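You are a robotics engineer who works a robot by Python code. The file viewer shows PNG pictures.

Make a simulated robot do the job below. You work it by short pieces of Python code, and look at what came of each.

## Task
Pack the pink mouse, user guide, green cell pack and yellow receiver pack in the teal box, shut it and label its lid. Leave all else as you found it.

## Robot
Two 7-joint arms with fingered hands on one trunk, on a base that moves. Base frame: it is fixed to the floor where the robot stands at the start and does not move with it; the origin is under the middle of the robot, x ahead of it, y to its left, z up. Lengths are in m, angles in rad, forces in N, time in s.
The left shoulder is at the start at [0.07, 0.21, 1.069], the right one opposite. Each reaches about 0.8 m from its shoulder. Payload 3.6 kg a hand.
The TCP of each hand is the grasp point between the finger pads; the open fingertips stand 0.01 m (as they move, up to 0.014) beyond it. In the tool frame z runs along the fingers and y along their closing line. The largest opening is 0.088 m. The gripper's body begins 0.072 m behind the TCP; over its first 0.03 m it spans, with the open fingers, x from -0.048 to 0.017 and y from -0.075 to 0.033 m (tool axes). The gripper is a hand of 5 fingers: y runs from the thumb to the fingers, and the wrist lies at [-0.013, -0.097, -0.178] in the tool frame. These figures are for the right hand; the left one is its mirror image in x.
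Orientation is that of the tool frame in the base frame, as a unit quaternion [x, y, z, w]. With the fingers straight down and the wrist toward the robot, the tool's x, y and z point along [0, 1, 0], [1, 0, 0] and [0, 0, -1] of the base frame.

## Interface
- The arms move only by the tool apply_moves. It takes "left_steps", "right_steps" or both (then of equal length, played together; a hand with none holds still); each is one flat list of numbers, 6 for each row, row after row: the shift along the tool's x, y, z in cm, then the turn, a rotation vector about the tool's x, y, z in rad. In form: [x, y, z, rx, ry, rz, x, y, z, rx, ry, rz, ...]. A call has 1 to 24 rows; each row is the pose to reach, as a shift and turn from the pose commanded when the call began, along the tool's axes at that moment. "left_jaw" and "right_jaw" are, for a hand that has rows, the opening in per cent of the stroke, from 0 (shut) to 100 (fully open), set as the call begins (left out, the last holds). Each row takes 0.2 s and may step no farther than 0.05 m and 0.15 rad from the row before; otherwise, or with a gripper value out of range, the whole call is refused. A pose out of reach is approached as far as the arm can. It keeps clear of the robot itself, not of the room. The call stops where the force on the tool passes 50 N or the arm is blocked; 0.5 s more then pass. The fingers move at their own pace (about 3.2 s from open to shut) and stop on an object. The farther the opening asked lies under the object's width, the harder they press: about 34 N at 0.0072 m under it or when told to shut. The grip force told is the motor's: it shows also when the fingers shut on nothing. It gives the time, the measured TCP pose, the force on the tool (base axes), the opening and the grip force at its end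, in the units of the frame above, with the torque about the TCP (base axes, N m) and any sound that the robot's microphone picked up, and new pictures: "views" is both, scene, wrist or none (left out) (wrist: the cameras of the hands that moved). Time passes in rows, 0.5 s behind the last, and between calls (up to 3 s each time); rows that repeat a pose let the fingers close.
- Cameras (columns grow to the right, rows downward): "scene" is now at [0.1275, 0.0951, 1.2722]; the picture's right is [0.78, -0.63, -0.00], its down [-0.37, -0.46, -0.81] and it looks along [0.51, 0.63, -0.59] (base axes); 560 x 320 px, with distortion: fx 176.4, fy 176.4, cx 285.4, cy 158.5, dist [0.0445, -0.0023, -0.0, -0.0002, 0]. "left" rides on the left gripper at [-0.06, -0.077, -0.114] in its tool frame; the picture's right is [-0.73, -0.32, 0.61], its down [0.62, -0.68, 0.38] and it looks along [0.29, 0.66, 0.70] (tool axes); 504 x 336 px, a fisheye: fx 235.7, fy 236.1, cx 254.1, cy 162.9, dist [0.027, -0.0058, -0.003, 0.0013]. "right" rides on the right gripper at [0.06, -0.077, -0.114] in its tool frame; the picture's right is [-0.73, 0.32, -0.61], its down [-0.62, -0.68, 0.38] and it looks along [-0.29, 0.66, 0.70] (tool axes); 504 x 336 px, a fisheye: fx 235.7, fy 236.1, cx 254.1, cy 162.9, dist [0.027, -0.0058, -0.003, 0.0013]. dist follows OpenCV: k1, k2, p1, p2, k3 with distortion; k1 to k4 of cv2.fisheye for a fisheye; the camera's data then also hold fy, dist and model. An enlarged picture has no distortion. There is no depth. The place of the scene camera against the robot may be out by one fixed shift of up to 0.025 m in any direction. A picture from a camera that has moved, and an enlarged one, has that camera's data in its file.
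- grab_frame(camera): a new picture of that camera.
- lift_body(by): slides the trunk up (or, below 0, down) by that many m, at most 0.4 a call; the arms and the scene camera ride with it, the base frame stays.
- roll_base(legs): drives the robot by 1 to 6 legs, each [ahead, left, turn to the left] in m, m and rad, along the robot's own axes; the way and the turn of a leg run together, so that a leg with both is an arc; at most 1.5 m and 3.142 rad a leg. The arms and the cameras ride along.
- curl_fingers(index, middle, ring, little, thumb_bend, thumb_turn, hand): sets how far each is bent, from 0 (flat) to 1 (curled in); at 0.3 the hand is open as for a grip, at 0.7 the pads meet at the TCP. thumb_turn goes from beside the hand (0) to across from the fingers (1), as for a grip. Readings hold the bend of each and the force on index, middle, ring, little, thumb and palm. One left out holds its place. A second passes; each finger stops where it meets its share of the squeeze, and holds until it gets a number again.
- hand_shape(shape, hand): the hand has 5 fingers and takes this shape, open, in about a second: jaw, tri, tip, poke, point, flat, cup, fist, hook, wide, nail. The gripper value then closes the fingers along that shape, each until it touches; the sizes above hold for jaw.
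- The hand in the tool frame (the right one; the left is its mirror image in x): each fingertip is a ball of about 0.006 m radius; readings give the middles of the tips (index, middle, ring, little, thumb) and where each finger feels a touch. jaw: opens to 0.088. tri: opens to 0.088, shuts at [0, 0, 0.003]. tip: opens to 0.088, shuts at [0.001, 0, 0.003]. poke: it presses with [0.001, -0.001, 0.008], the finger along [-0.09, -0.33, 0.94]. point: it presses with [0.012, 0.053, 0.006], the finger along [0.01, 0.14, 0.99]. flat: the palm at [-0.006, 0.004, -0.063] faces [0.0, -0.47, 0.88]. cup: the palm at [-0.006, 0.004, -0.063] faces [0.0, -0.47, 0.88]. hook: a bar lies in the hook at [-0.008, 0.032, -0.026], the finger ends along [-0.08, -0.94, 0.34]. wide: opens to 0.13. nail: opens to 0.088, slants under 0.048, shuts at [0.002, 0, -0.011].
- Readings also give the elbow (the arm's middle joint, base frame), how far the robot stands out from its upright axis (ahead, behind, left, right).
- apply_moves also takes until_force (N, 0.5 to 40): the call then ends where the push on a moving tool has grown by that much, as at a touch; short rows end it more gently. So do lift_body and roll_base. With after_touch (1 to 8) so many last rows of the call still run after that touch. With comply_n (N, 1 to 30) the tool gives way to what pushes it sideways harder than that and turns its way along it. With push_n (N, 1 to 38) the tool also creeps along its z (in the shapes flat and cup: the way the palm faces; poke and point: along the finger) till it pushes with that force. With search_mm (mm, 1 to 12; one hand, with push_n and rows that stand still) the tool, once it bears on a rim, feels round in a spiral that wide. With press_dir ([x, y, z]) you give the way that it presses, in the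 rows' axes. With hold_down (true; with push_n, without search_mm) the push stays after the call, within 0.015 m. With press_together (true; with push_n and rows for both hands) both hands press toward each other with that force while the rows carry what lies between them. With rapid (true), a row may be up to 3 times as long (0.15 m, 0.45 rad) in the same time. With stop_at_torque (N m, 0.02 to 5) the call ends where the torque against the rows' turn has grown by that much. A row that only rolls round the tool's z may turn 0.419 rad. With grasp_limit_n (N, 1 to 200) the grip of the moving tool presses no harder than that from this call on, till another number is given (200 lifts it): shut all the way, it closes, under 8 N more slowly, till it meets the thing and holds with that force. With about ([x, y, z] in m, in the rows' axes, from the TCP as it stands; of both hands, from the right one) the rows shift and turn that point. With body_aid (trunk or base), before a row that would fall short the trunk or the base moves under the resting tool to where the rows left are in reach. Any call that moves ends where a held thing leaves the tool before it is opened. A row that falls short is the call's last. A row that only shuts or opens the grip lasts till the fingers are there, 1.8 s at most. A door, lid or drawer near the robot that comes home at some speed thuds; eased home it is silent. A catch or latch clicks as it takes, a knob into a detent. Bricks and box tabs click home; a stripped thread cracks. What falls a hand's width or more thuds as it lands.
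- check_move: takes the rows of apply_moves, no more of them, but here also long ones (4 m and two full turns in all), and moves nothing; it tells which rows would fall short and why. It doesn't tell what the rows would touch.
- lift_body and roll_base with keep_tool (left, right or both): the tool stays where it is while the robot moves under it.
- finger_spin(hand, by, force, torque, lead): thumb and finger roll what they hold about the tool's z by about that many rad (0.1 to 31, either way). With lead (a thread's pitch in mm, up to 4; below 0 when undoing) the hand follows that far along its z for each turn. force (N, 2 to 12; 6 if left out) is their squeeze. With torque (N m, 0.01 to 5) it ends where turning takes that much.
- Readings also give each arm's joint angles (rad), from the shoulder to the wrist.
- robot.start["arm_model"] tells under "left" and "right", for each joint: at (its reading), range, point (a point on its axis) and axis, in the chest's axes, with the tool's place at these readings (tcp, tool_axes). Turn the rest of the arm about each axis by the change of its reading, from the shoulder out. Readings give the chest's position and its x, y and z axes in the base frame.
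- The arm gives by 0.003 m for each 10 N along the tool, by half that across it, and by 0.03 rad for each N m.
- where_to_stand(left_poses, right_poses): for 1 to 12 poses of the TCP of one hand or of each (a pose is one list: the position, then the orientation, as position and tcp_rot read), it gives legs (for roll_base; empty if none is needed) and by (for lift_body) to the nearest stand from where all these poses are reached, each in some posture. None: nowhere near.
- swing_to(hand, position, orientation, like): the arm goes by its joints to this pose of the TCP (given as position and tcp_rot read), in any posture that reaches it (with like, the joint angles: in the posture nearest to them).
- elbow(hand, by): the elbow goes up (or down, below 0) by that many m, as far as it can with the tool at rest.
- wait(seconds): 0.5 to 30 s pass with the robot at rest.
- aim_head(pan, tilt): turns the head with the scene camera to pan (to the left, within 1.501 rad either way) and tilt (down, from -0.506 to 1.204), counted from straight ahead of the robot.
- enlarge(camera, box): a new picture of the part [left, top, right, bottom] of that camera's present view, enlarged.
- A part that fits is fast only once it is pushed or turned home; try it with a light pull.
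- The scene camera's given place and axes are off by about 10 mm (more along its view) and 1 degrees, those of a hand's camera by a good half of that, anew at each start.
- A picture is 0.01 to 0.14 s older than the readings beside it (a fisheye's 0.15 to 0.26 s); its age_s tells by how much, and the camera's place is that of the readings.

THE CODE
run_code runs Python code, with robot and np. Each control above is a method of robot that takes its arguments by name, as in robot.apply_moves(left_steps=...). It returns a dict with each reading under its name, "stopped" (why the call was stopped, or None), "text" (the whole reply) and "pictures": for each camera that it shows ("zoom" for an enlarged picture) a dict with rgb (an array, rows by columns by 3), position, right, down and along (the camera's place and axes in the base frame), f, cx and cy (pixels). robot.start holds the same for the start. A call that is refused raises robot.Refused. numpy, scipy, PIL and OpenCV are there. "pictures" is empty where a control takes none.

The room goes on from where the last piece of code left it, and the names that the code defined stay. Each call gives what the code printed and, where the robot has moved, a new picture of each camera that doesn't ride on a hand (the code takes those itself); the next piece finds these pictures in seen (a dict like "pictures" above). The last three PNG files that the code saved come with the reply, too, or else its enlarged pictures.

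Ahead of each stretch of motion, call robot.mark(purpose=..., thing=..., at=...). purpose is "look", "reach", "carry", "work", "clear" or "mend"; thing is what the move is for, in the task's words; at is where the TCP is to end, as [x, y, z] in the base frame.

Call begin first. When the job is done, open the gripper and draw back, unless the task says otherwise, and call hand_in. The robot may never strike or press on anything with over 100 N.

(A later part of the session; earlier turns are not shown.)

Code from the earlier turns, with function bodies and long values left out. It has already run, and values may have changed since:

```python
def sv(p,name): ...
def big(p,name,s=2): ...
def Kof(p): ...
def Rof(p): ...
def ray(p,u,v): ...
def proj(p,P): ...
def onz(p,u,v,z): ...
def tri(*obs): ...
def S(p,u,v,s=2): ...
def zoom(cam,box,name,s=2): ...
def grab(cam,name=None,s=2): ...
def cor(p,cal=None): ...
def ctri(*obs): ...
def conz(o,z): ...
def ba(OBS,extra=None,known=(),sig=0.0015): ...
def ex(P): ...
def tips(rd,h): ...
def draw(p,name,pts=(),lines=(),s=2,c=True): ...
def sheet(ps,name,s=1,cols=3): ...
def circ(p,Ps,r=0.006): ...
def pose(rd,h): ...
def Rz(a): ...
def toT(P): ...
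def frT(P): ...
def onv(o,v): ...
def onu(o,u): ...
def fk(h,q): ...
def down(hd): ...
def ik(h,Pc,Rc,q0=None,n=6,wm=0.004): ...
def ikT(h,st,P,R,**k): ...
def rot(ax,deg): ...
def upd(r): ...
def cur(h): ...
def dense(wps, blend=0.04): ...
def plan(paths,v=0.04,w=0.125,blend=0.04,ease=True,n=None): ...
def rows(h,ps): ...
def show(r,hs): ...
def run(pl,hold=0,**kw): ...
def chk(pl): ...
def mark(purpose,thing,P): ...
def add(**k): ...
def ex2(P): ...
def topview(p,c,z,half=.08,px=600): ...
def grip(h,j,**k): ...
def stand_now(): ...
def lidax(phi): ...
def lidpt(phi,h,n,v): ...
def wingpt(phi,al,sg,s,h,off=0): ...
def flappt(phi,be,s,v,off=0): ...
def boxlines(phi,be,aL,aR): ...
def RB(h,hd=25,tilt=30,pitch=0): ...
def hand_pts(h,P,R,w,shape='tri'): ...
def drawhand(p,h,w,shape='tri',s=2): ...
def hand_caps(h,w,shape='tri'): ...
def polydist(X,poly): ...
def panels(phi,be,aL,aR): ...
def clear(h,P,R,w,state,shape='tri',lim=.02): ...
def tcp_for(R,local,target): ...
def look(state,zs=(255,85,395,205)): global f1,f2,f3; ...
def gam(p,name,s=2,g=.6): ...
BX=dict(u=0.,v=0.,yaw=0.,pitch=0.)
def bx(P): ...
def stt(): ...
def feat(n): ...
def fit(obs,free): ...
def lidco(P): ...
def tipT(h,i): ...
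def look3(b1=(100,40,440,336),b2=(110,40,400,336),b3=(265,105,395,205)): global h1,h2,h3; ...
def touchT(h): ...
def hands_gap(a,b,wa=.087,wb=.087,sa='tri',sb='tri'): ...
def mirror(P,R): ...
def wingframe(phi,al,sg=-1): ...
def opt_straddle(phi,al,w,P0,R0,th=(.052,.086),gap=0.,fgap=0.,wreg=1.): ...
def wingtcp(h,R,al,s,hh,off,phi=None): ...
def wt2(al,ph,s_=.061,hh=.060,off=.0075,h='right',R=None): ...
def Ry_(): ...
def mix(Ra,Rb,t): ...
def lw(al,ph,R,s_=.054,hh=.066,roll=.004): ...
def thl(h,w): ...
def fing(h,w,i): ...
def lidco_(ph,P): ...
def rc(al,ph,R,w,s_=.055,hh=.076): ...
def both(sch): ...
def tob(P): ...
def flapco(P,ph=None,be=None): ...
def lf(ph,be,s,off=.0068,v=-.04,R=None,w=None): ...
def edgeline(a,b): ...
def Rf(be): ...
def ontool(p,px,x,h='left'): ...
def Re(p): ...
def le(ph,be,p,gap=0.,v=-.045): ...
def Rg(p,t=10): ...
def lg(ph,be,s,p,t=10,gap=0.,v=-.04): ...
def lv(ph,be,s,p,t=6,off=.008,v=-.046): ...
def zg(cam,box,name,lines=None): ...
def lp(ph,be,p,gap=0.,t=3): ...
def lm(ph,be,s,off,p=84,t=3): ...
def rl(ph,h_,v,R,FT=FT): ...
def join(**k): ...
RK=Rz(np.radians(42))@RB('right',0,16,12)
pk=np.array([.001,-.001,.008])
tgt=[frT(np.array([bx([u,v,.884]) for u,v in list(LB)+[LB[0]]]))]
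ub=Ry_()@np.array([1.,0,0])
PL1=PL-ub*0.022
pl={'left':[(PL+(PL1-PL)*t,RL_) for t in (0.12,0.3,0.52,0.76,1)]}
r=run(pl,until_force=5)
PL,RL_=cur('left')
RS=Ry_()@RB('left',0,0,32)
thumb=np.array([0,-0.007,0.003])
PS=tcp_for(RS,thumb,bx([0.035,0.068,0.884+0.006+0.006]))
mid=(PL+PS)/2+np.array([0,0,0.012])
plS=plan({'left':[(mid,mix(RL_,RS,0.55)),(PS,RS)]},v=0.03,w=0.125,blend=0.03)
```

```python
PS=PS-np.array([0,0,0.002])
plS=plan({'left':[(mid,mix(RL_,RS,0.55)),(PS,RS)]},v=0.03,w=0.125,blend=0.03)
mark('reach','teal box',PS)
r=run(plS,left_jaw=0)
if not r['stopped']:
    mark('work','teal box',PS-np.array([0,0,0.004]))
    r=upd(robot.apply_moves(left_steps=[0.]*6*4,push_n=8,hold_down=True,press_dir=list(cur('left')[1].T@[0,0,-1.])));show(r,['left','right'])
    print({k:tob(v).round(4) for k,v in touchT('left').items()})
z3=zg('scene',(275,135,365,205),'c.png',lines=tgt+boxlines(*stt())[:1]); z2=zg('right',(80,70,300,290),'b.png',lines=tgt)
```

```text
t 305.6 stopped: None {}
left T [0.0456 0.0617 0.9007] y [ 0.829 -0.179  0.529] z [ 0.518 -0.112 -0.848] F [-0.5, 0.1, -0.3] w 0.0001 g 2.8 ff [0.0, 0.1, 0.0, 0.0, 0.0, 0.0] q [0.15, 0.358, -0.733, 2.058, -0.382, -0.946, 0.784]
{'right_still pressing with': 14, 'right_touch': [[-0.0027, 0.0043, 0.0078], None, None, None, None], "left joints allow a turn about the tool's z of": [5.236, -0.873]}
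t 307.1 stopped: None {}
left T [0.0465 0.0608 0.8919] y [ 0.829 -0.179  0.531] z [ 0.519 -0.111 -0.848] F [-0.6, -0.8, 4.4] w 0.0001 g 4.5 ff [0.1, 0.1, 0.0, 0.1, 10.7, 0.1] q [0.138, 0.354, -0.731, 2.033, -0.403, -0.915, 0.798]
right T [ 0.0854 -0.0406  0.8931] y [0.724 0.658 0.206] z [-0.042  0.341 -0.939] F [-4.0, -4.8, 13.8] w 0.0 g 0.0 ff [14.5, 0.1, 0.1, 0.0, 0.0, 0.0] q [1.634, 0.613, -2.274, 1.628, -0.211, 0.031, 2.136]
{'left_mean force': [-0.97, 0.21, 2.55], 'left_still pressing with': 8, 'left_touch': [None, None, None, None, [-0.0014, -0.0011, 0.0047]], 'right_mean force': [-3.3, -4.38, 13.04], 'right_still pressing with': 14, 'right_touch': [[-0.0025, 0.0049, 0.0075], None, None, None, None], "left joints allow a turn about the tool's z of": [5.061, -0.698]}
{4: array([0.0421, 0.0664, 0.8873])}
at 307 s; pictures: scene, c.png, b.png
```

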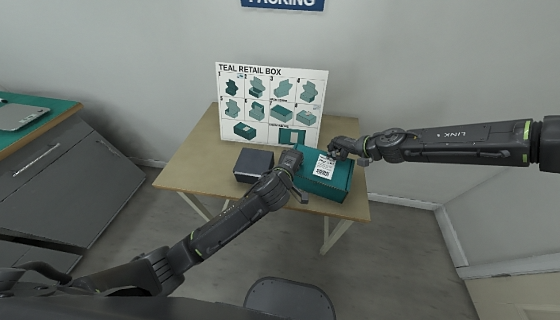

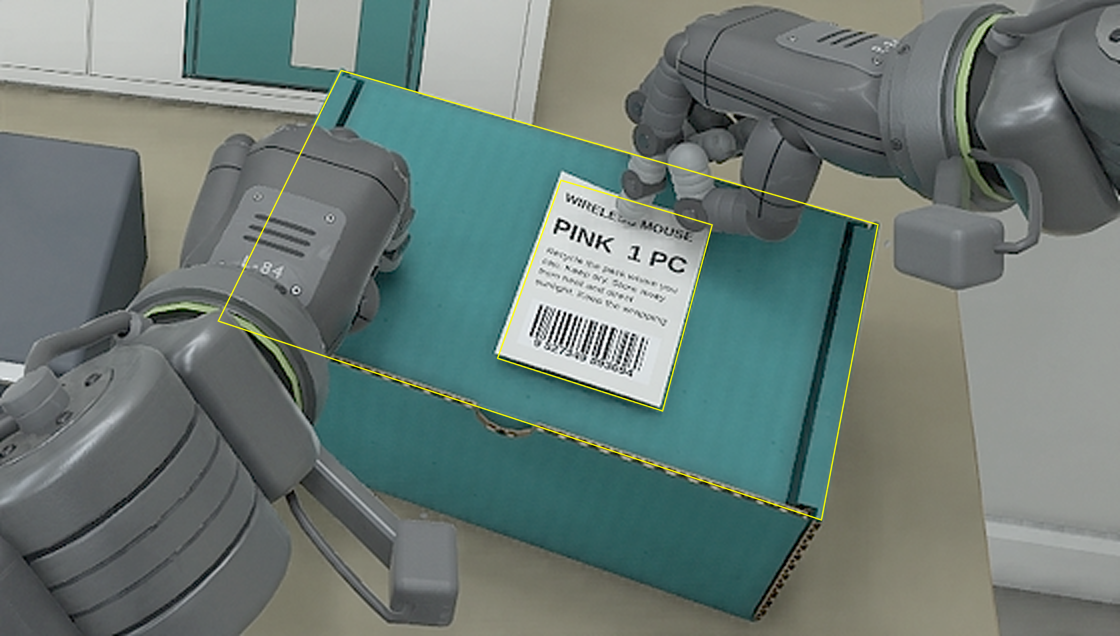

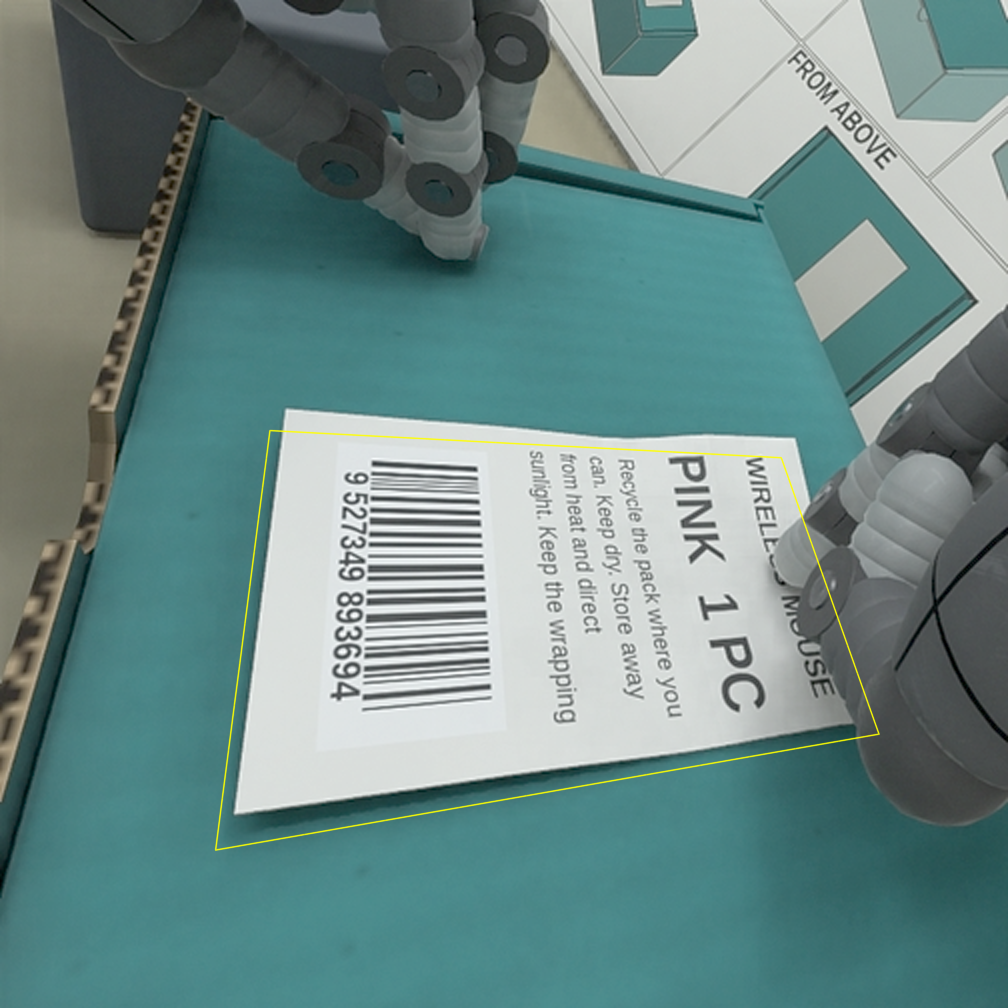

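```python
def rub(uvs,force=6,v=0.012,blend=0.008,**kw):
    P,R=cur('right'); tip=P+R@np.array(r['right_fingertips'][0])
    wp=[(P+np.array([*(bx([u,v_,0])[:2]-tip[:2]),0]),R) for u,v_ in uvs]
    pl=plan({'right':wp},v=v,blend=blend)
    mark('work','label',wp[-1][0])
    print(len(pl['right']),'rows')
    return run(pl,push_n=force,press_dir=list(R.T@[0,0,-1.]),**kw)
P,R=cur('right');print(tob(P+R@np.array(r['right_fingertips'][0])))
r=rub([(0.08,-0.020)],force=6,v=0.007)
P,R=cur('right');print(tob(P+R@np.array(r['right_fingertips'][0])))
z3=zg('scene',(275,135,365,205),'c.png',lines=tgt+boxlines(*stt())[:1]); z2=zg('right',(80,70,300,290),'b.png',lines=tgt)
```

```text
[ 0.0992 -0.0199  0.8916]
4 rows
t 308.6 stopped: None {}
right T [ 0.0686 -0.0345  0.8929] y [0.724 0.658 0.206] z [-0.042  0.341 -0.939] F [1.4, 2.0, 5.7] w 0.0 g 0.0 ff [4.7, 0.0, 0.1, 0.0, 0.0, 0.0] q [1.655, 0.628, -2.3, 1.716, -0.204, -0.037, 2.129]
{'left_still pressing with': 8, 'left_touch': [None, None, None, None, [-0.0021, 0.0, 0.0053]], 'right_touch': [[-0.004, 0.0133, 0.0091], None, None, None, None], "right joints allow a turn about the tool's z of": [2.967, -1.571]}
[ 0.0873 -0.0108  0.8913]
at 309 s; pictures: scene, c.png, b.png
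```

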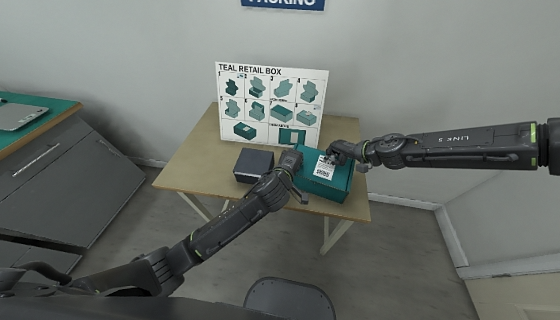

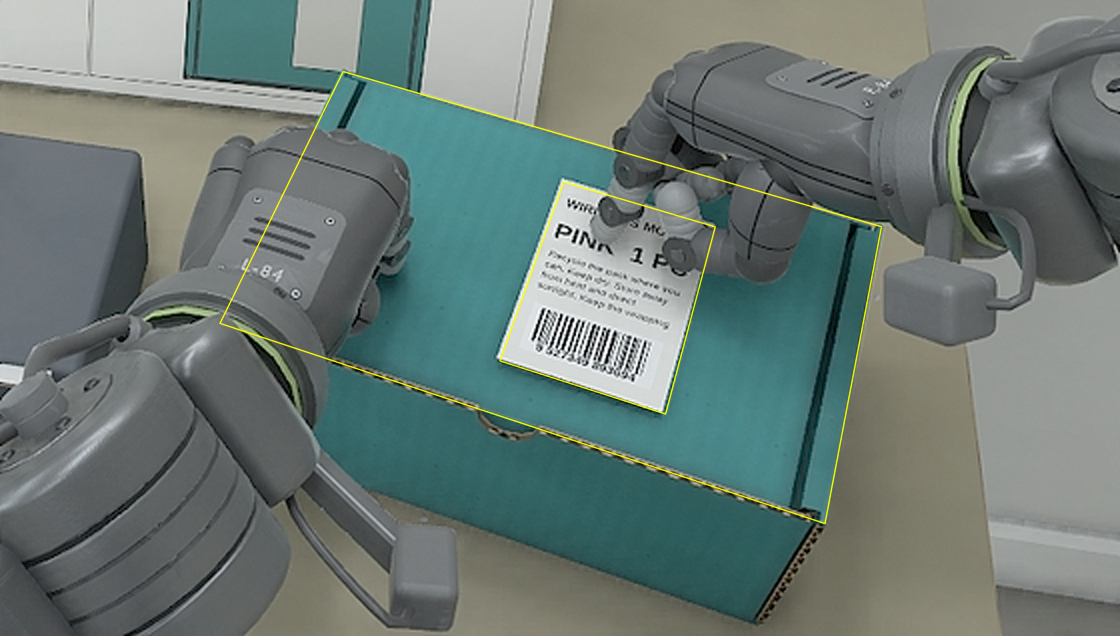

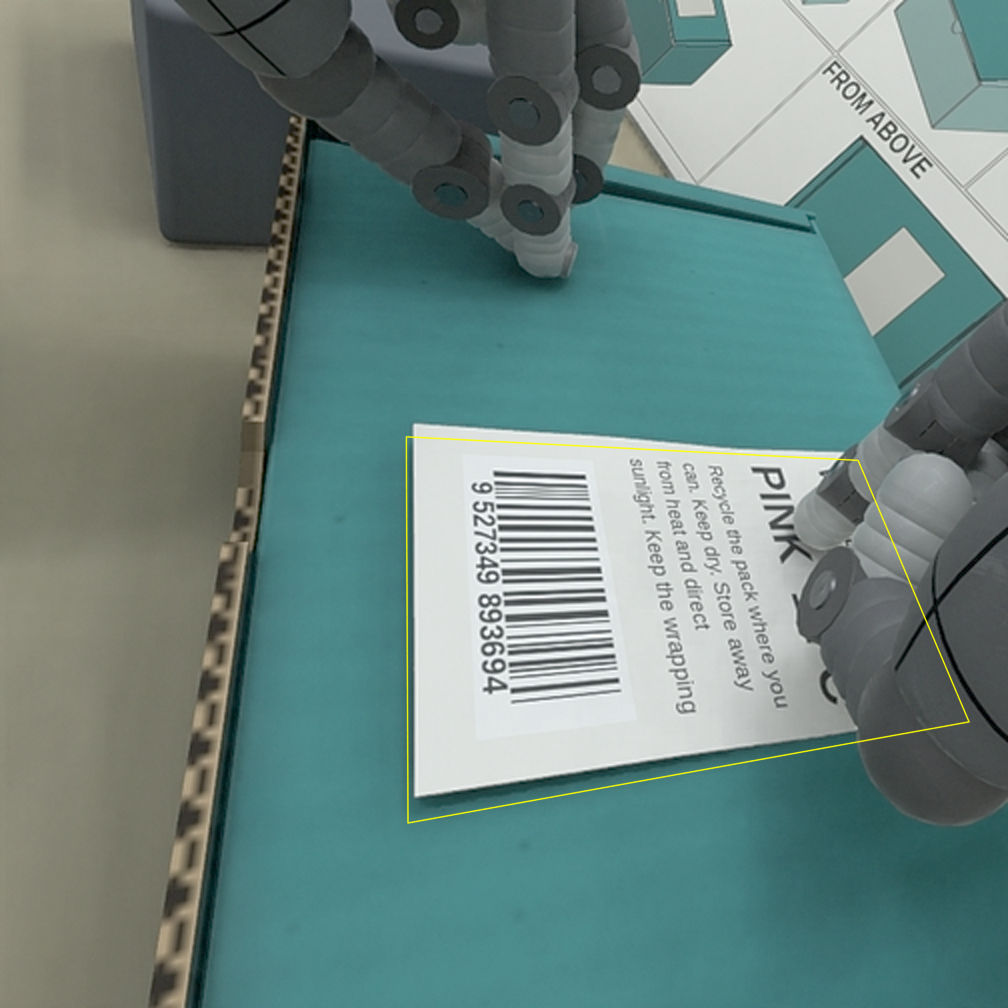

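```python
P,R=cur('right')
RK2=Rz(np.radians(33))@R
tip0=np.array([0.0023,0.0,0.0023])
def at(uv,Rr,z):
    p=tcp_for(Rr,tip0,bx([uv[0],uv[1],0])); p[2]=z; return p
allp=plan({'right':[(at(uv,RK2,P[2]),RK2) for uv in ((0.027,-0.02),(0.027,0.003),(0.102,0.003),(0.102,-0.048),(0.026,-0.044))]},v=0.02,blend=0.008)
chk(allp)
print(hands_gap(cur('left'),(at((0.04,0.01),RK2,P[2]),RK2),0,0))
pl=plan({'right':[(at((0.027,-0.020),RK2,P[2]),RK2)]},v=0.012,w=0.1)
mark('work','label',pl['right'][-1][0])
r=run(pl,push_n=6,press_dir=list(R.T@[0,0,-1.]))
P,R=cur('right');print(tob(P+R@np.array(r['right_fingertips'][0])),r['right_fingertips'][0])
z3=zg('scene',(275,135,365,205),'c.png',lines=tgt+boxlines(*stt())[:1]); z2=zg('right',(120,70,340,290),'b.png')
```

```text
17 rows: every row is in reach
right fingertips at the last pose, as now bent (base frame): [[0.681, 0.104, 0.887], [0.702, 0.084, 0.924], [0.717, 0.081, 0.926], [0.728, 0.08, 0.929], [0.687, 0.084, 0.923]]
(7, 'ind1', 'mid0')
t 310.7 stopped: None {}
right T [ 0.0185 -0.0239  0.8907] y [0.251 0.946 0.207] z [-0.22   0.264 -0.939] F [1.4, -1.4, 4.6] w 0.0 g 0.0 ff [5.0, 0.0, 0.1, 0.0, 0.0, 0.1] q [1.564, 0.609, -2.171, 1.573, -0.333, 0.511, 1.868]
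{'left_still pressing with': 8, 'left_touch': [None, None, None, None, [-0.0015, 0.0005, 0.0042]], 'right_touch': [[-0.0018, 0.0029, 0.008], None, None, None, None], "right joints allow a turn about the tool's z of": [0.698, -1.047]}
[ 0.0291 -0.0203  0.8892] [0.0013, 0.0002, 0.002]
at 311 s; pictures: scene, c.png, b.png
```

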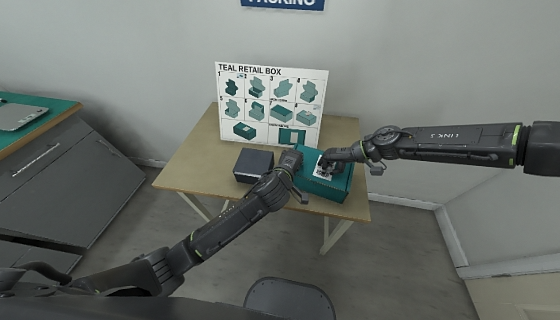

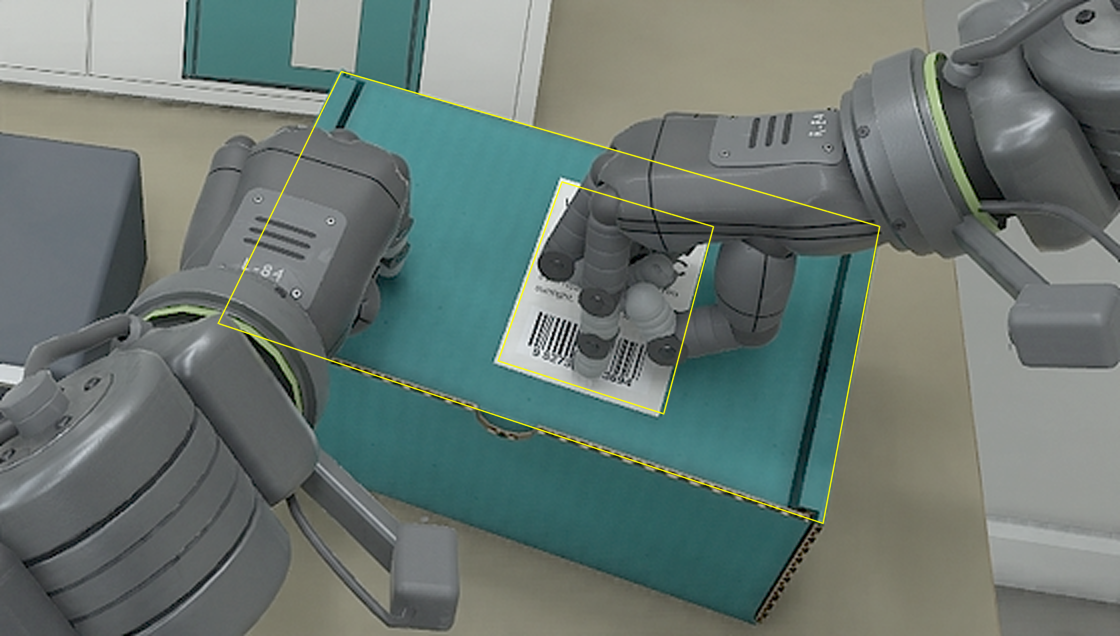

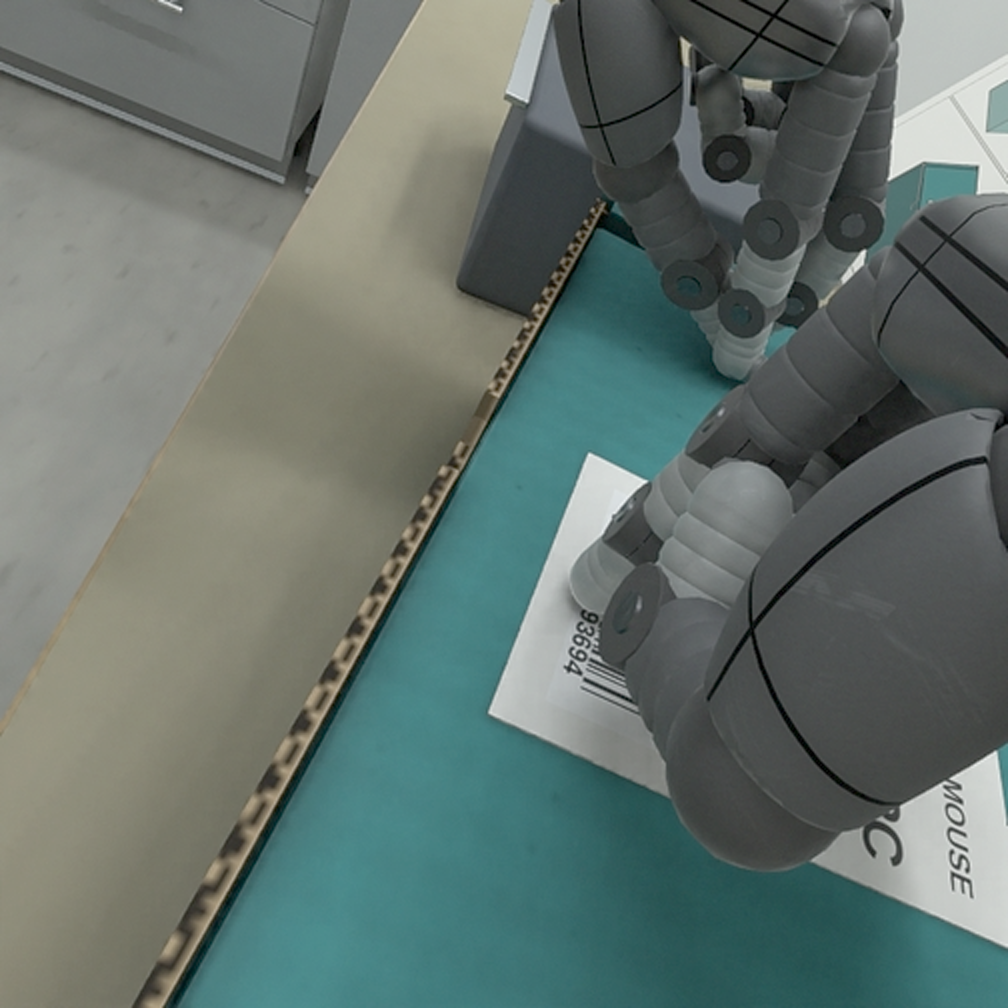

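```python
P,R=cur('right')
pl=plan({'right':[(at(uv,RK2,P[2]+dz),RK2) for uv,dz in (((0.028,0.003),0),((0.101,0.000),0.0018),((0.100,-0.046),0.0018),((0.026,-0.040),0))]},v=0.011,blend=0.008)
print(len(pl['right']),min(hands_gap(cur('left'),q,0,0) for q in pl['right']))
mark('work','label',pl['right'][-1][0])
r=run(pl,push_n=6,press_dir=list(R.T@[0,0,-1.]))
P,R=cur('right');print(tob(P+R@np.array(r['right_fingertips'][0])),r['right_fingertips'][0])
z3=zg('scene',(275,135,365,205),'c.png',lines=tgt+boxlines(*stt())[:1]); z2=zg('right',(120,70,340,290),'b.png')
```

```text
20 (14, 'ind1', 'mid0')
t 315.4 stopped: None {}
right T [ 0.0121 -0.0452  0.8911] y [0.249 0.946 0.207] z [-0.219  0.263 -0.94 ] F [1.0, -1.4, 4.9] w 0.0 g 0.0 ff [5.3, 0.1, 0.0, 0.0, 0.1, 0.1] q [1.569, 0.665, -2.176, 1.602, -0.358, 0.529, 1.859]
{'left_still pressing with': 8, 'right_touch': [[-0.0019, 0.0, 0.0069], None, None, None, None], "right joints allow a turn about the tool's z of": [0.698, -1.047]}
[ 0.027  -0.0449  0.8893] [0.0016, -0.0023, 0.0019]
at 315 s; pictures: scene, c.png, b.png
```

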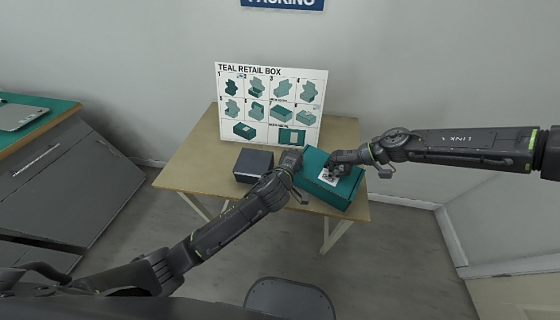

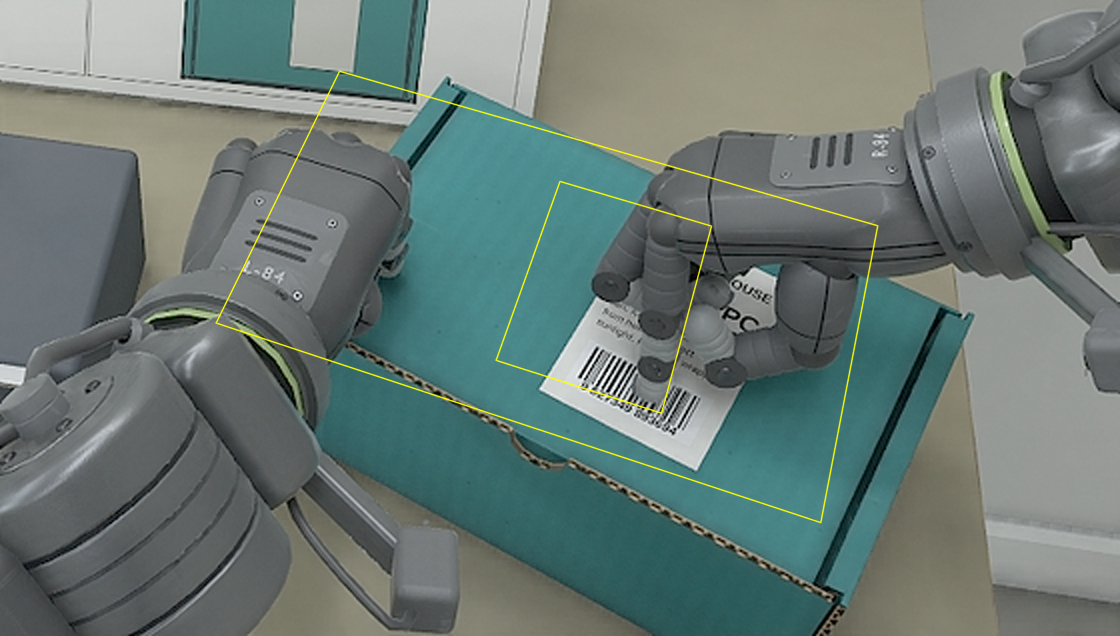

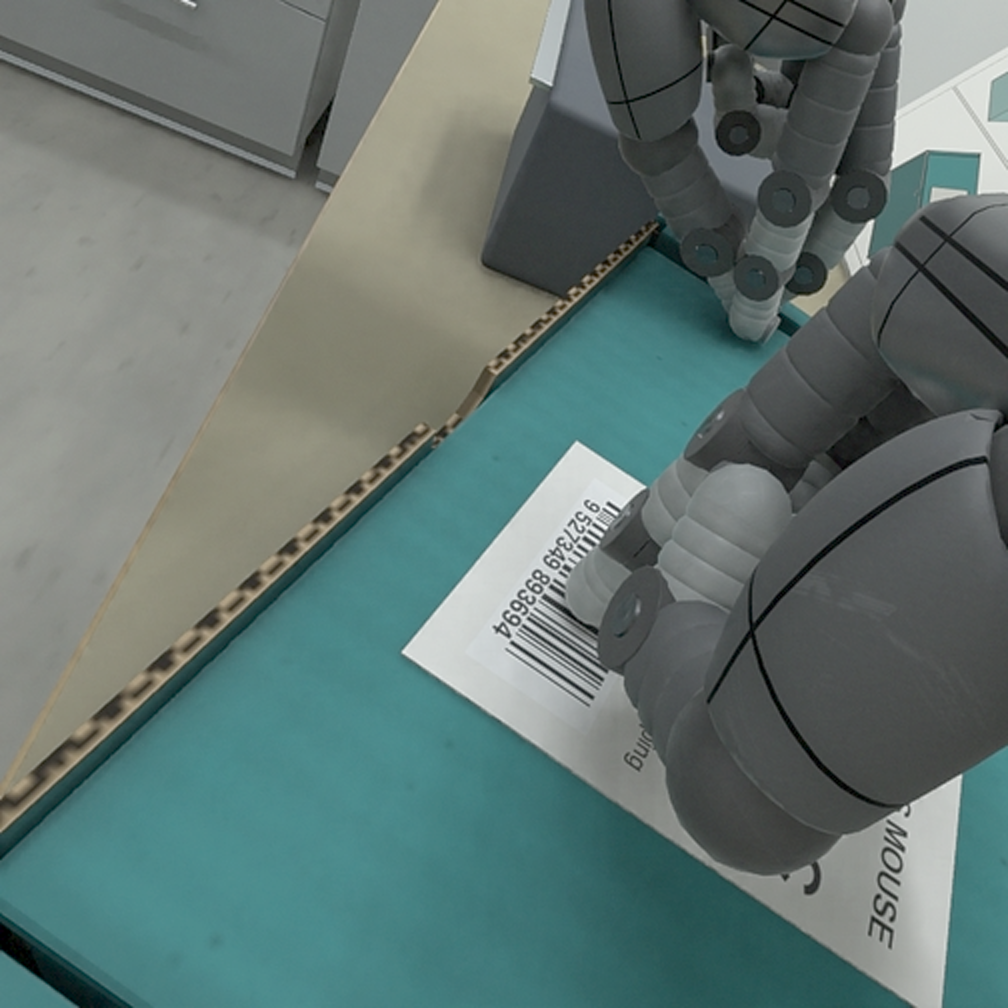

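```python
show(r,['left'])
print(BX)
z3=zg('scene',(280,135,380,225),'c.png'); z1=zg('left',(100,40,400,336),'a.png'); z2=zg('right',(0,0,504,336),'b.png')
```

```text
t 315.4 stopped: None {}
left T [0.0456 0.0597 0.8902] y [ 0.827 -0.181  0.533] z [ 0.52  -0.118 -0.846] F [-1.4, -4.2, 7.6] w 0.0001 g 5.3 ff [0.0, 0.0, 0.0, 0.1, 0.0, 0.0] q [0.131, 0.353, -0.731, 2.035, -0.407, -0.908, 0.798]
{'left_still pressing with': 8, 'right_touch': [[-0.0019, 0.0, 0.0069], None, None, None, None], "right joints allow a turn about the tool's z of": [0.698, -1.047]}
{'u': -0.008808463840557914, 'v': -0.01067305680701612, 'yaw': -12.149140510236, 'pitch': 0.0}
at 315 s; pictures: c.png, a.png, b.png
```

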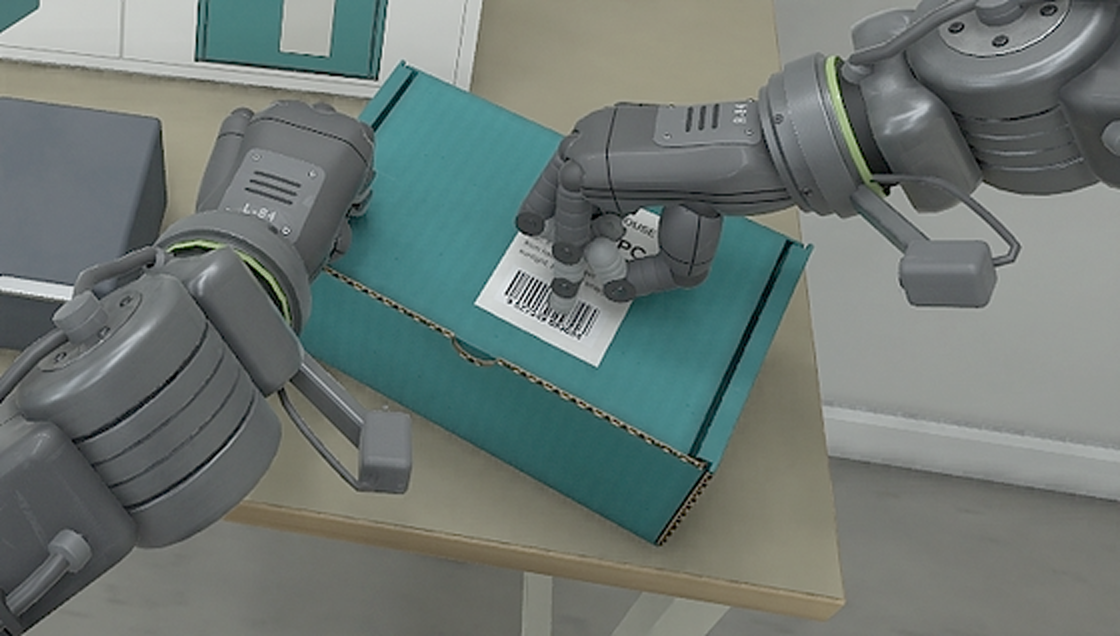

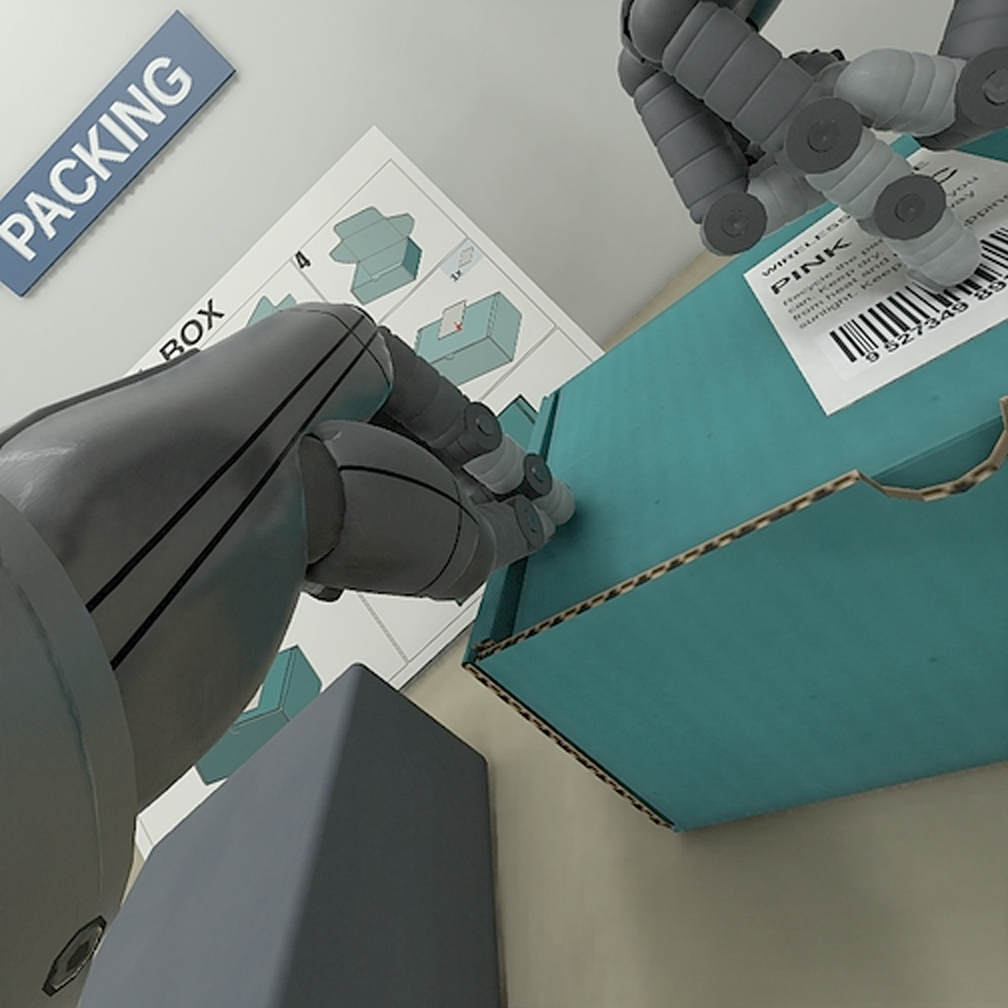

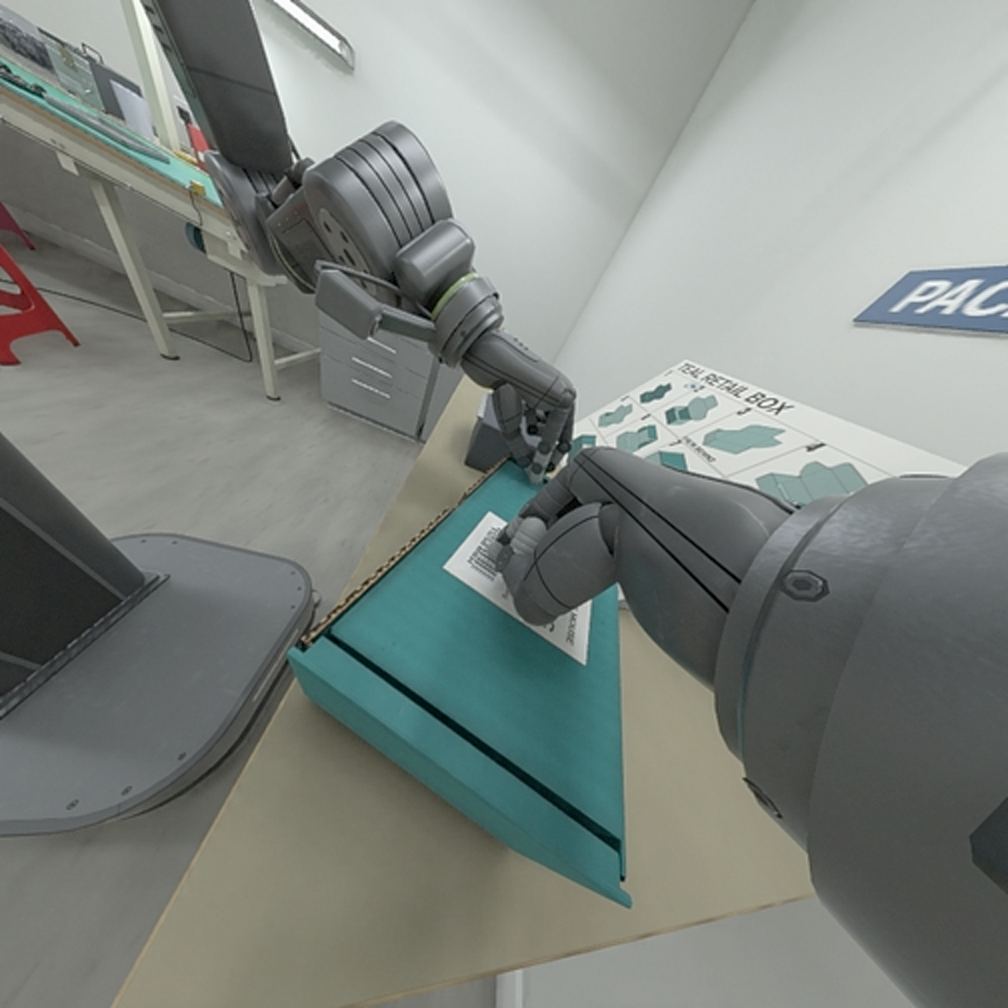

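```python
BX_old=dict(BX)
fit([('FRT',S(z3,713,471)),('BRT',S(z3,811,245)),('BLT',S(z3,402,61)),('FRB',S(z3,659,546)),('FLT',S(z1,462,663)),('FLB',S(z1,672,831)),('FRT',S(z2,288,652)),('BRT',S(z2,632,898))],['u','v','yaw'])
for n,o in (('FL',(S(z3,474,303),S(z1,828,414),S(z2,490,512))),('FR',(S(z3,598,367),S(z2,443,567)))):
    p,res=ctri(*o);print(n,tob(toT(p)).round(4),res)
for h in ('left','right'):
    P,R=cur(h);print(h,[tob(P+R@np.array(t)).round(4) for t in r[h+'_fingertips']])
print('centre',bx([0.0645,0,0]),'corners',[bx([u,v,0]).round(3) for u in(-.003,.132) for v in (-.1093,.1093)])
```

```text
{'u': -0.0201, 'v': -0.0356, 'yaw': -23.6967, 'pitch': 0.0, 'phi': 90, 'be': 90, 'aL': 87, 'aR': 90.7006} [('FRT', 1.4), ('BRT', 0.2), ('BLT', 1.7), ('FRB', 0.8), ('FLT', 1.7), ('FLB', 1.8), ('FRT', 1.3), ('BRT', 3.1)]
FL [0.0173 0.0096 0.8838] [0.0007, 0.0012, 0.0006]
FR [ 0.0168 -0.0508  0.8845] [0.0006, 0.0006]
left [array([0.0314, 0.0803, 0.8882]), array([0.0305, 0.0953, 0.8881]), array([-0.0073,  0.1021,  0.9305]), array([-0.0128,  0.1108,  0.9346]), array([0.0279, 0.0877, 0.8893])]
right [array([ 0.0371, -0.0243,  0.8893]), array([ 0.0587, -0.0292,  0.9251]), array([ 0.0729, -0.0306,  0.9276]), array([ 0.0849, -0.0306,  0.9306]), array([ 0.0454, -0.0308,  0.9249])]
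centre [ 0.0445 -0.0354  0.    ] corners [array([-0.061, -0.108,  0.   ]), array([0.027, 0.092, 0.   ]), array([ 0.062, -0.163,  0.   ]), array([0.15 , 0.038, 0.   ])]
at 315 s; pictures: none, as the robot has not moved
```

```python
c0=bx([0.0645,0,0]); c1=np.array([0.0645-0.003,0.0,0]); dyaw=np.radians(-2-BX['yaw'])
PL,RL_=cur('left');PR,RR_=cur('right')
ts=np.cumsum([.4,.8,1,1,1,1,1,.8,.4]);ts/=ts[-1]
def mv(P,t): return c0+(c1-c0)*t+Rz(dyaw*t)@(P-c0)
pl={'left':[(mv(PL,t),Rz(dyaw*t*0.6)@RL_) for t in ts],'right':[(mv(PR,t),RR_) for t in ts]}
chk(pl);print(pl['left'][-1][0],pl['right'][-1][0],hands_gap(pl['left'][-1],pl['right'][-1],0,0))
d=RL_.T@[0,0,-1.]+RR_.T@[0,0,-1.];d/=np.linalg.norm(d)
mark('mend','teal box',pl['right'][-1][0])
r=run(pl,push_n=8,press_dir=[float(x) for x in d])
z3=zg('scene',(275,130,370,210),'c.png'); z1=zg('left',(100,40,400,336),'a.png'); z2=zg('right',(0,0,504,336),'b.png')
```

```text
9 rows: every row is in reach
left fingertips at the last pose, as now bent (base frame): [[0.663, 0.224, 0.886], [0.66, 0.239, 0.886], [0.622, 0.241, 0.928], [0.615, 0.249, 0.932], [0.658, 0.231, 0.887]]
right fingertips at the last pose, as now bent (base frame): [[0.694, 0.126, 0.886], [0.716, 0.118, 0.921], [0.73, 0.115, 0.924], [0.741, 0.114, 0.927], [0.702, 0.118, 0.92]]
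[0.0275 0.0887 0.8902] [ 0.0351 -0.0211  0.8911] (62, 'ind0', 'mid0')
t 317.9 stopped: None {}
left T [0.0293 0.084  0.8889] y [0.843 0.006 0.538] z [ 0.538  0.003 -0.843] F [4.2, -12.9, 12.3] w 0.0001 g 5.0 ff [0.1, 24.0, 0.1, 0.0, 0.0, 0.0] q [0.009, 0.262, -0.682, 2.075, -0.654, -1.028, 0.888]
right T [ 0.0329 -0.022   0.8921] y [0.247 0.946 0.211] z [-0.22   0.267 -0.938] F [-2.2, -2.3, 10.8] w 0.0 g 0.1 ff [11.1, 0.0, 0.1, 0.1, 0.0, 0.1] q [1.543, 0.567, -2.143, 1.484, -0.332, 0.562, 1.873]
{'left_touch': [None, [0.0067, 0.0055, 0.0102], None, None, None], 'right_touch': [[-0.0034, 0.0074, 0.0085], None, None, None, None], "left joints allow a turn about the tool's z of": [4.887, -0.698], "right joints allow a turn about the tool's z of": [0.698, -0.873]}
at 318 s; pictures: scene, c.png, a.png, b.png
```

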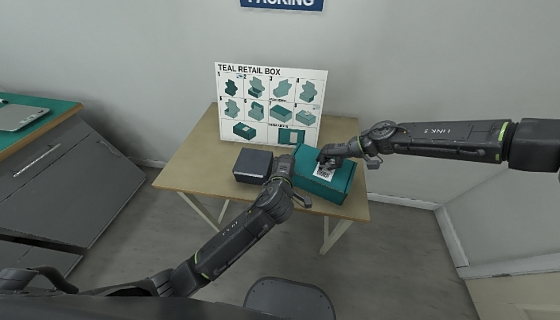

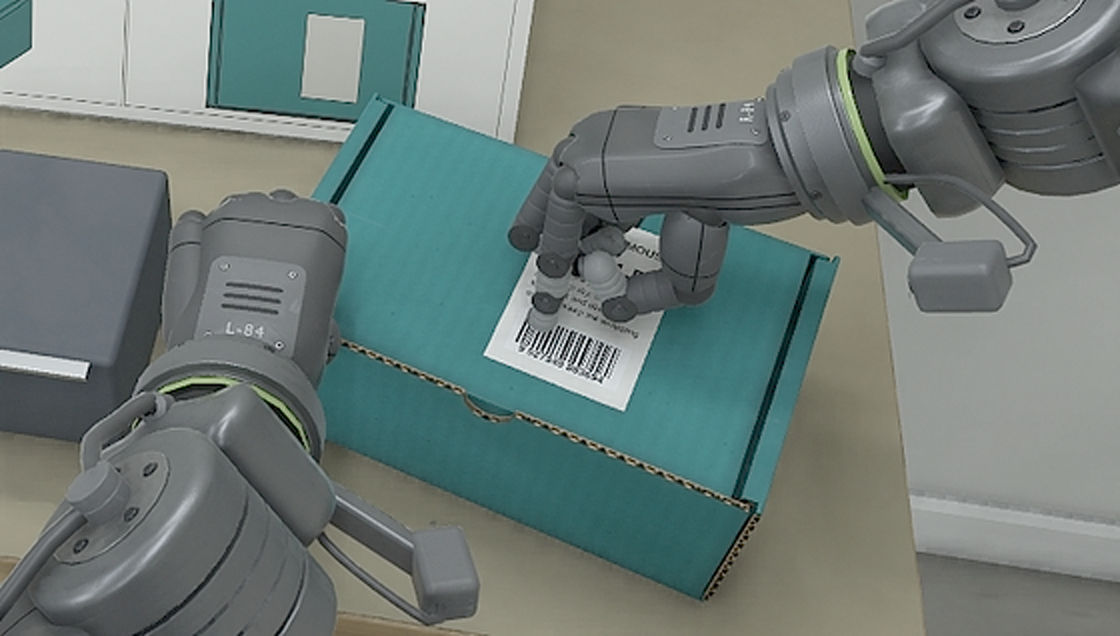

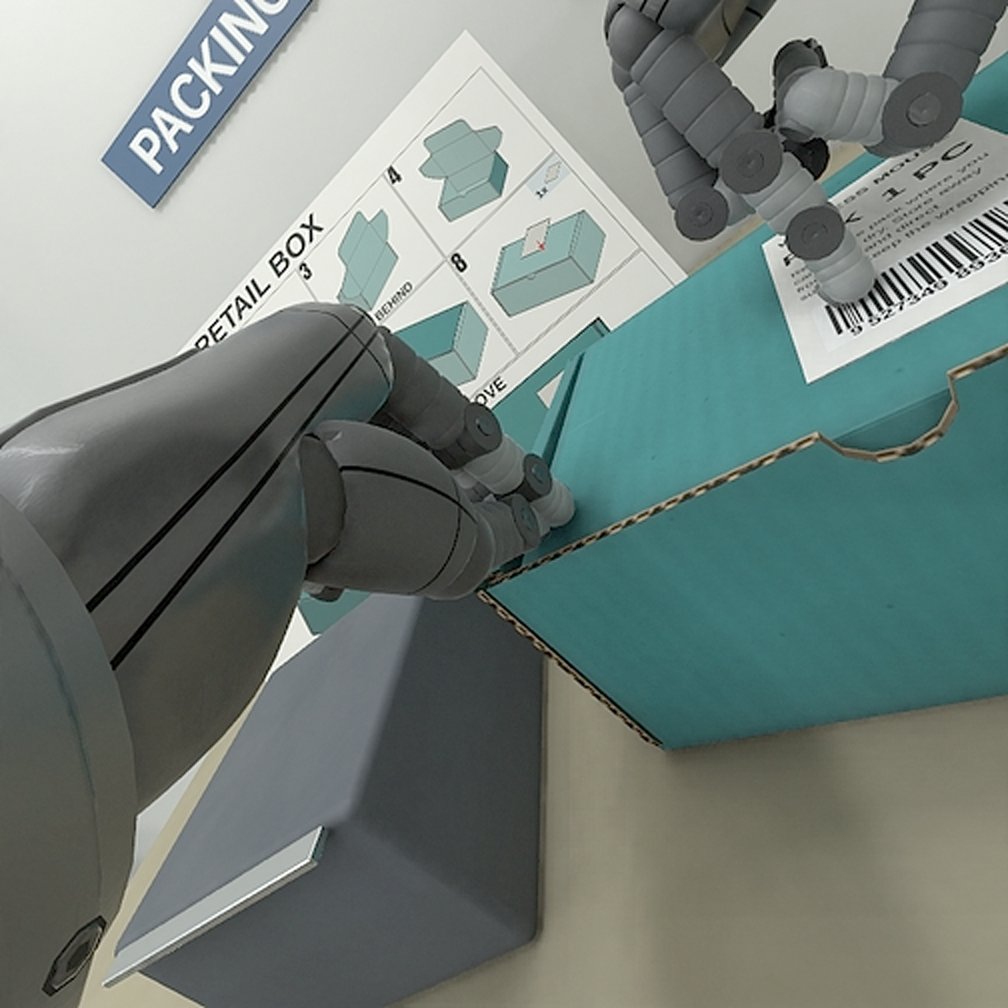

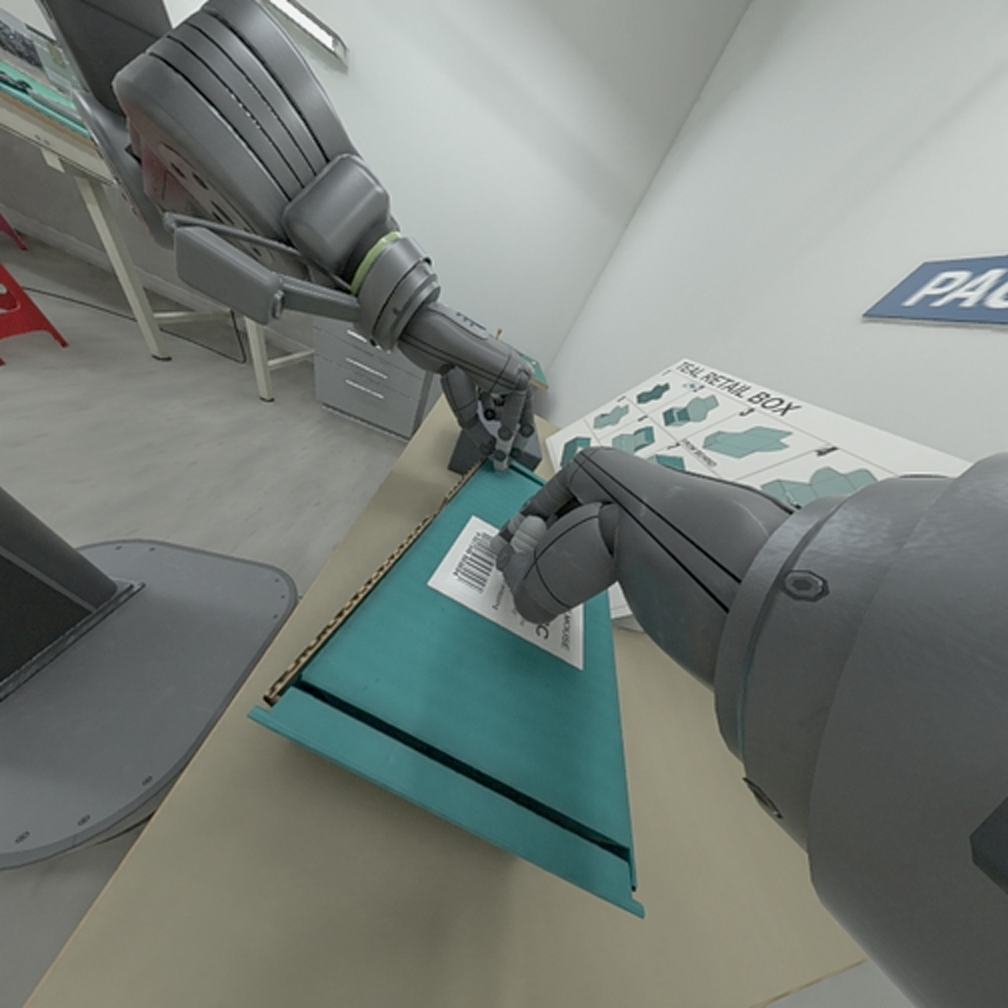

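```python
fit([('FRT',S(z3,762,513)),('BRT',S(z3,839,257)),('BLT',S(z3,375,93)),('FRB',S(z3,706,601)),('FLT',S(z1,475,592)),('FLB',S(z1,663,751)),('FRT',S(z2,248,712)),('BRT',S(z2,645,916))],['u','v','yaw'])
PL,RL_=cur('left')
PLup=PL+np.array([-0.01,-0.006,0.04])
mark('clear','teal box',PLup)
r=run({'left':[(PL+np.array([0.001,-0.005,0.006]),RL_),(PL+np.array([-0.002,-0.007,0.022]),RL_),(PLup,RL_)]});show(r,['right'])
z3=zg('scene',(275,130,370,210),'c.png',lines=boxlines(*stt())[:1]); z1=zg('left',(100,40,400,336),'a.png')
P,R=cur('right');print(tob(P+R@np.array(r['right_fingertips'][0])),r['right_fingertips'][0])
```

```text
{'u': -0.0085, 'v': -0.0165, 'yaw': -17.2725, 'pitch': 0.0, 'phi': 90, 'be': 90, 'aL': 87, 'aR': 90.7006} [('FRT', 1.6), ('BRT', 0.6), ('BLT', 0.6), ('FRB', 0.8), ('FLT', 1.9), ('FLB', 1.3), ('FRT', 0.7), ('BRT', 1.0)]
t 319.9 stopped: None {}
left T [0.0185 0.0816 0.9236] y [0.848 0.011 0.529] z [ 0.529  0.012 -0.848] F [-0.4, -0.1, 0.0] w 0.0001 g 2.9 ff [0.0, 0.0, 0.0, 0.0, 0.0, 0.1] q [0.023, 0.232, -0.689, 2.183, -0.625, -1.152, 0.787]
{'right_touch': [[-0.0032, 0.0046, 0.0083], None, None, None, None], "left joints allow a turn about the tool's z of": [5.236, -0.698]}
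t 319.9 stopped: None {}
right T [ 0.033  -0.0197  0.89  ] y [0.247 0.946 0.209] z [-0.22   0.265 -0.939] F [-1.8, -1.0, 10.2] w 0.0 g 0.1 ff [10.5, 0.0, 0.0, 0.0, 0.1, 0.0] q [1.545, 0.571, -2.143, 1.487, -0.333, 0.56, 1.871]
{'right_touch': [[-0.0032, 0.0046, 0.0083], None, None, None, None], "left joints allow a turn about the tool's z of": [5.236, -0.698]}
[ 0.0421 -0.008   0.8889] [0.0008, 0.0019, 0.0018]
at 320 s; pictures: scene, c.png, a.png
```

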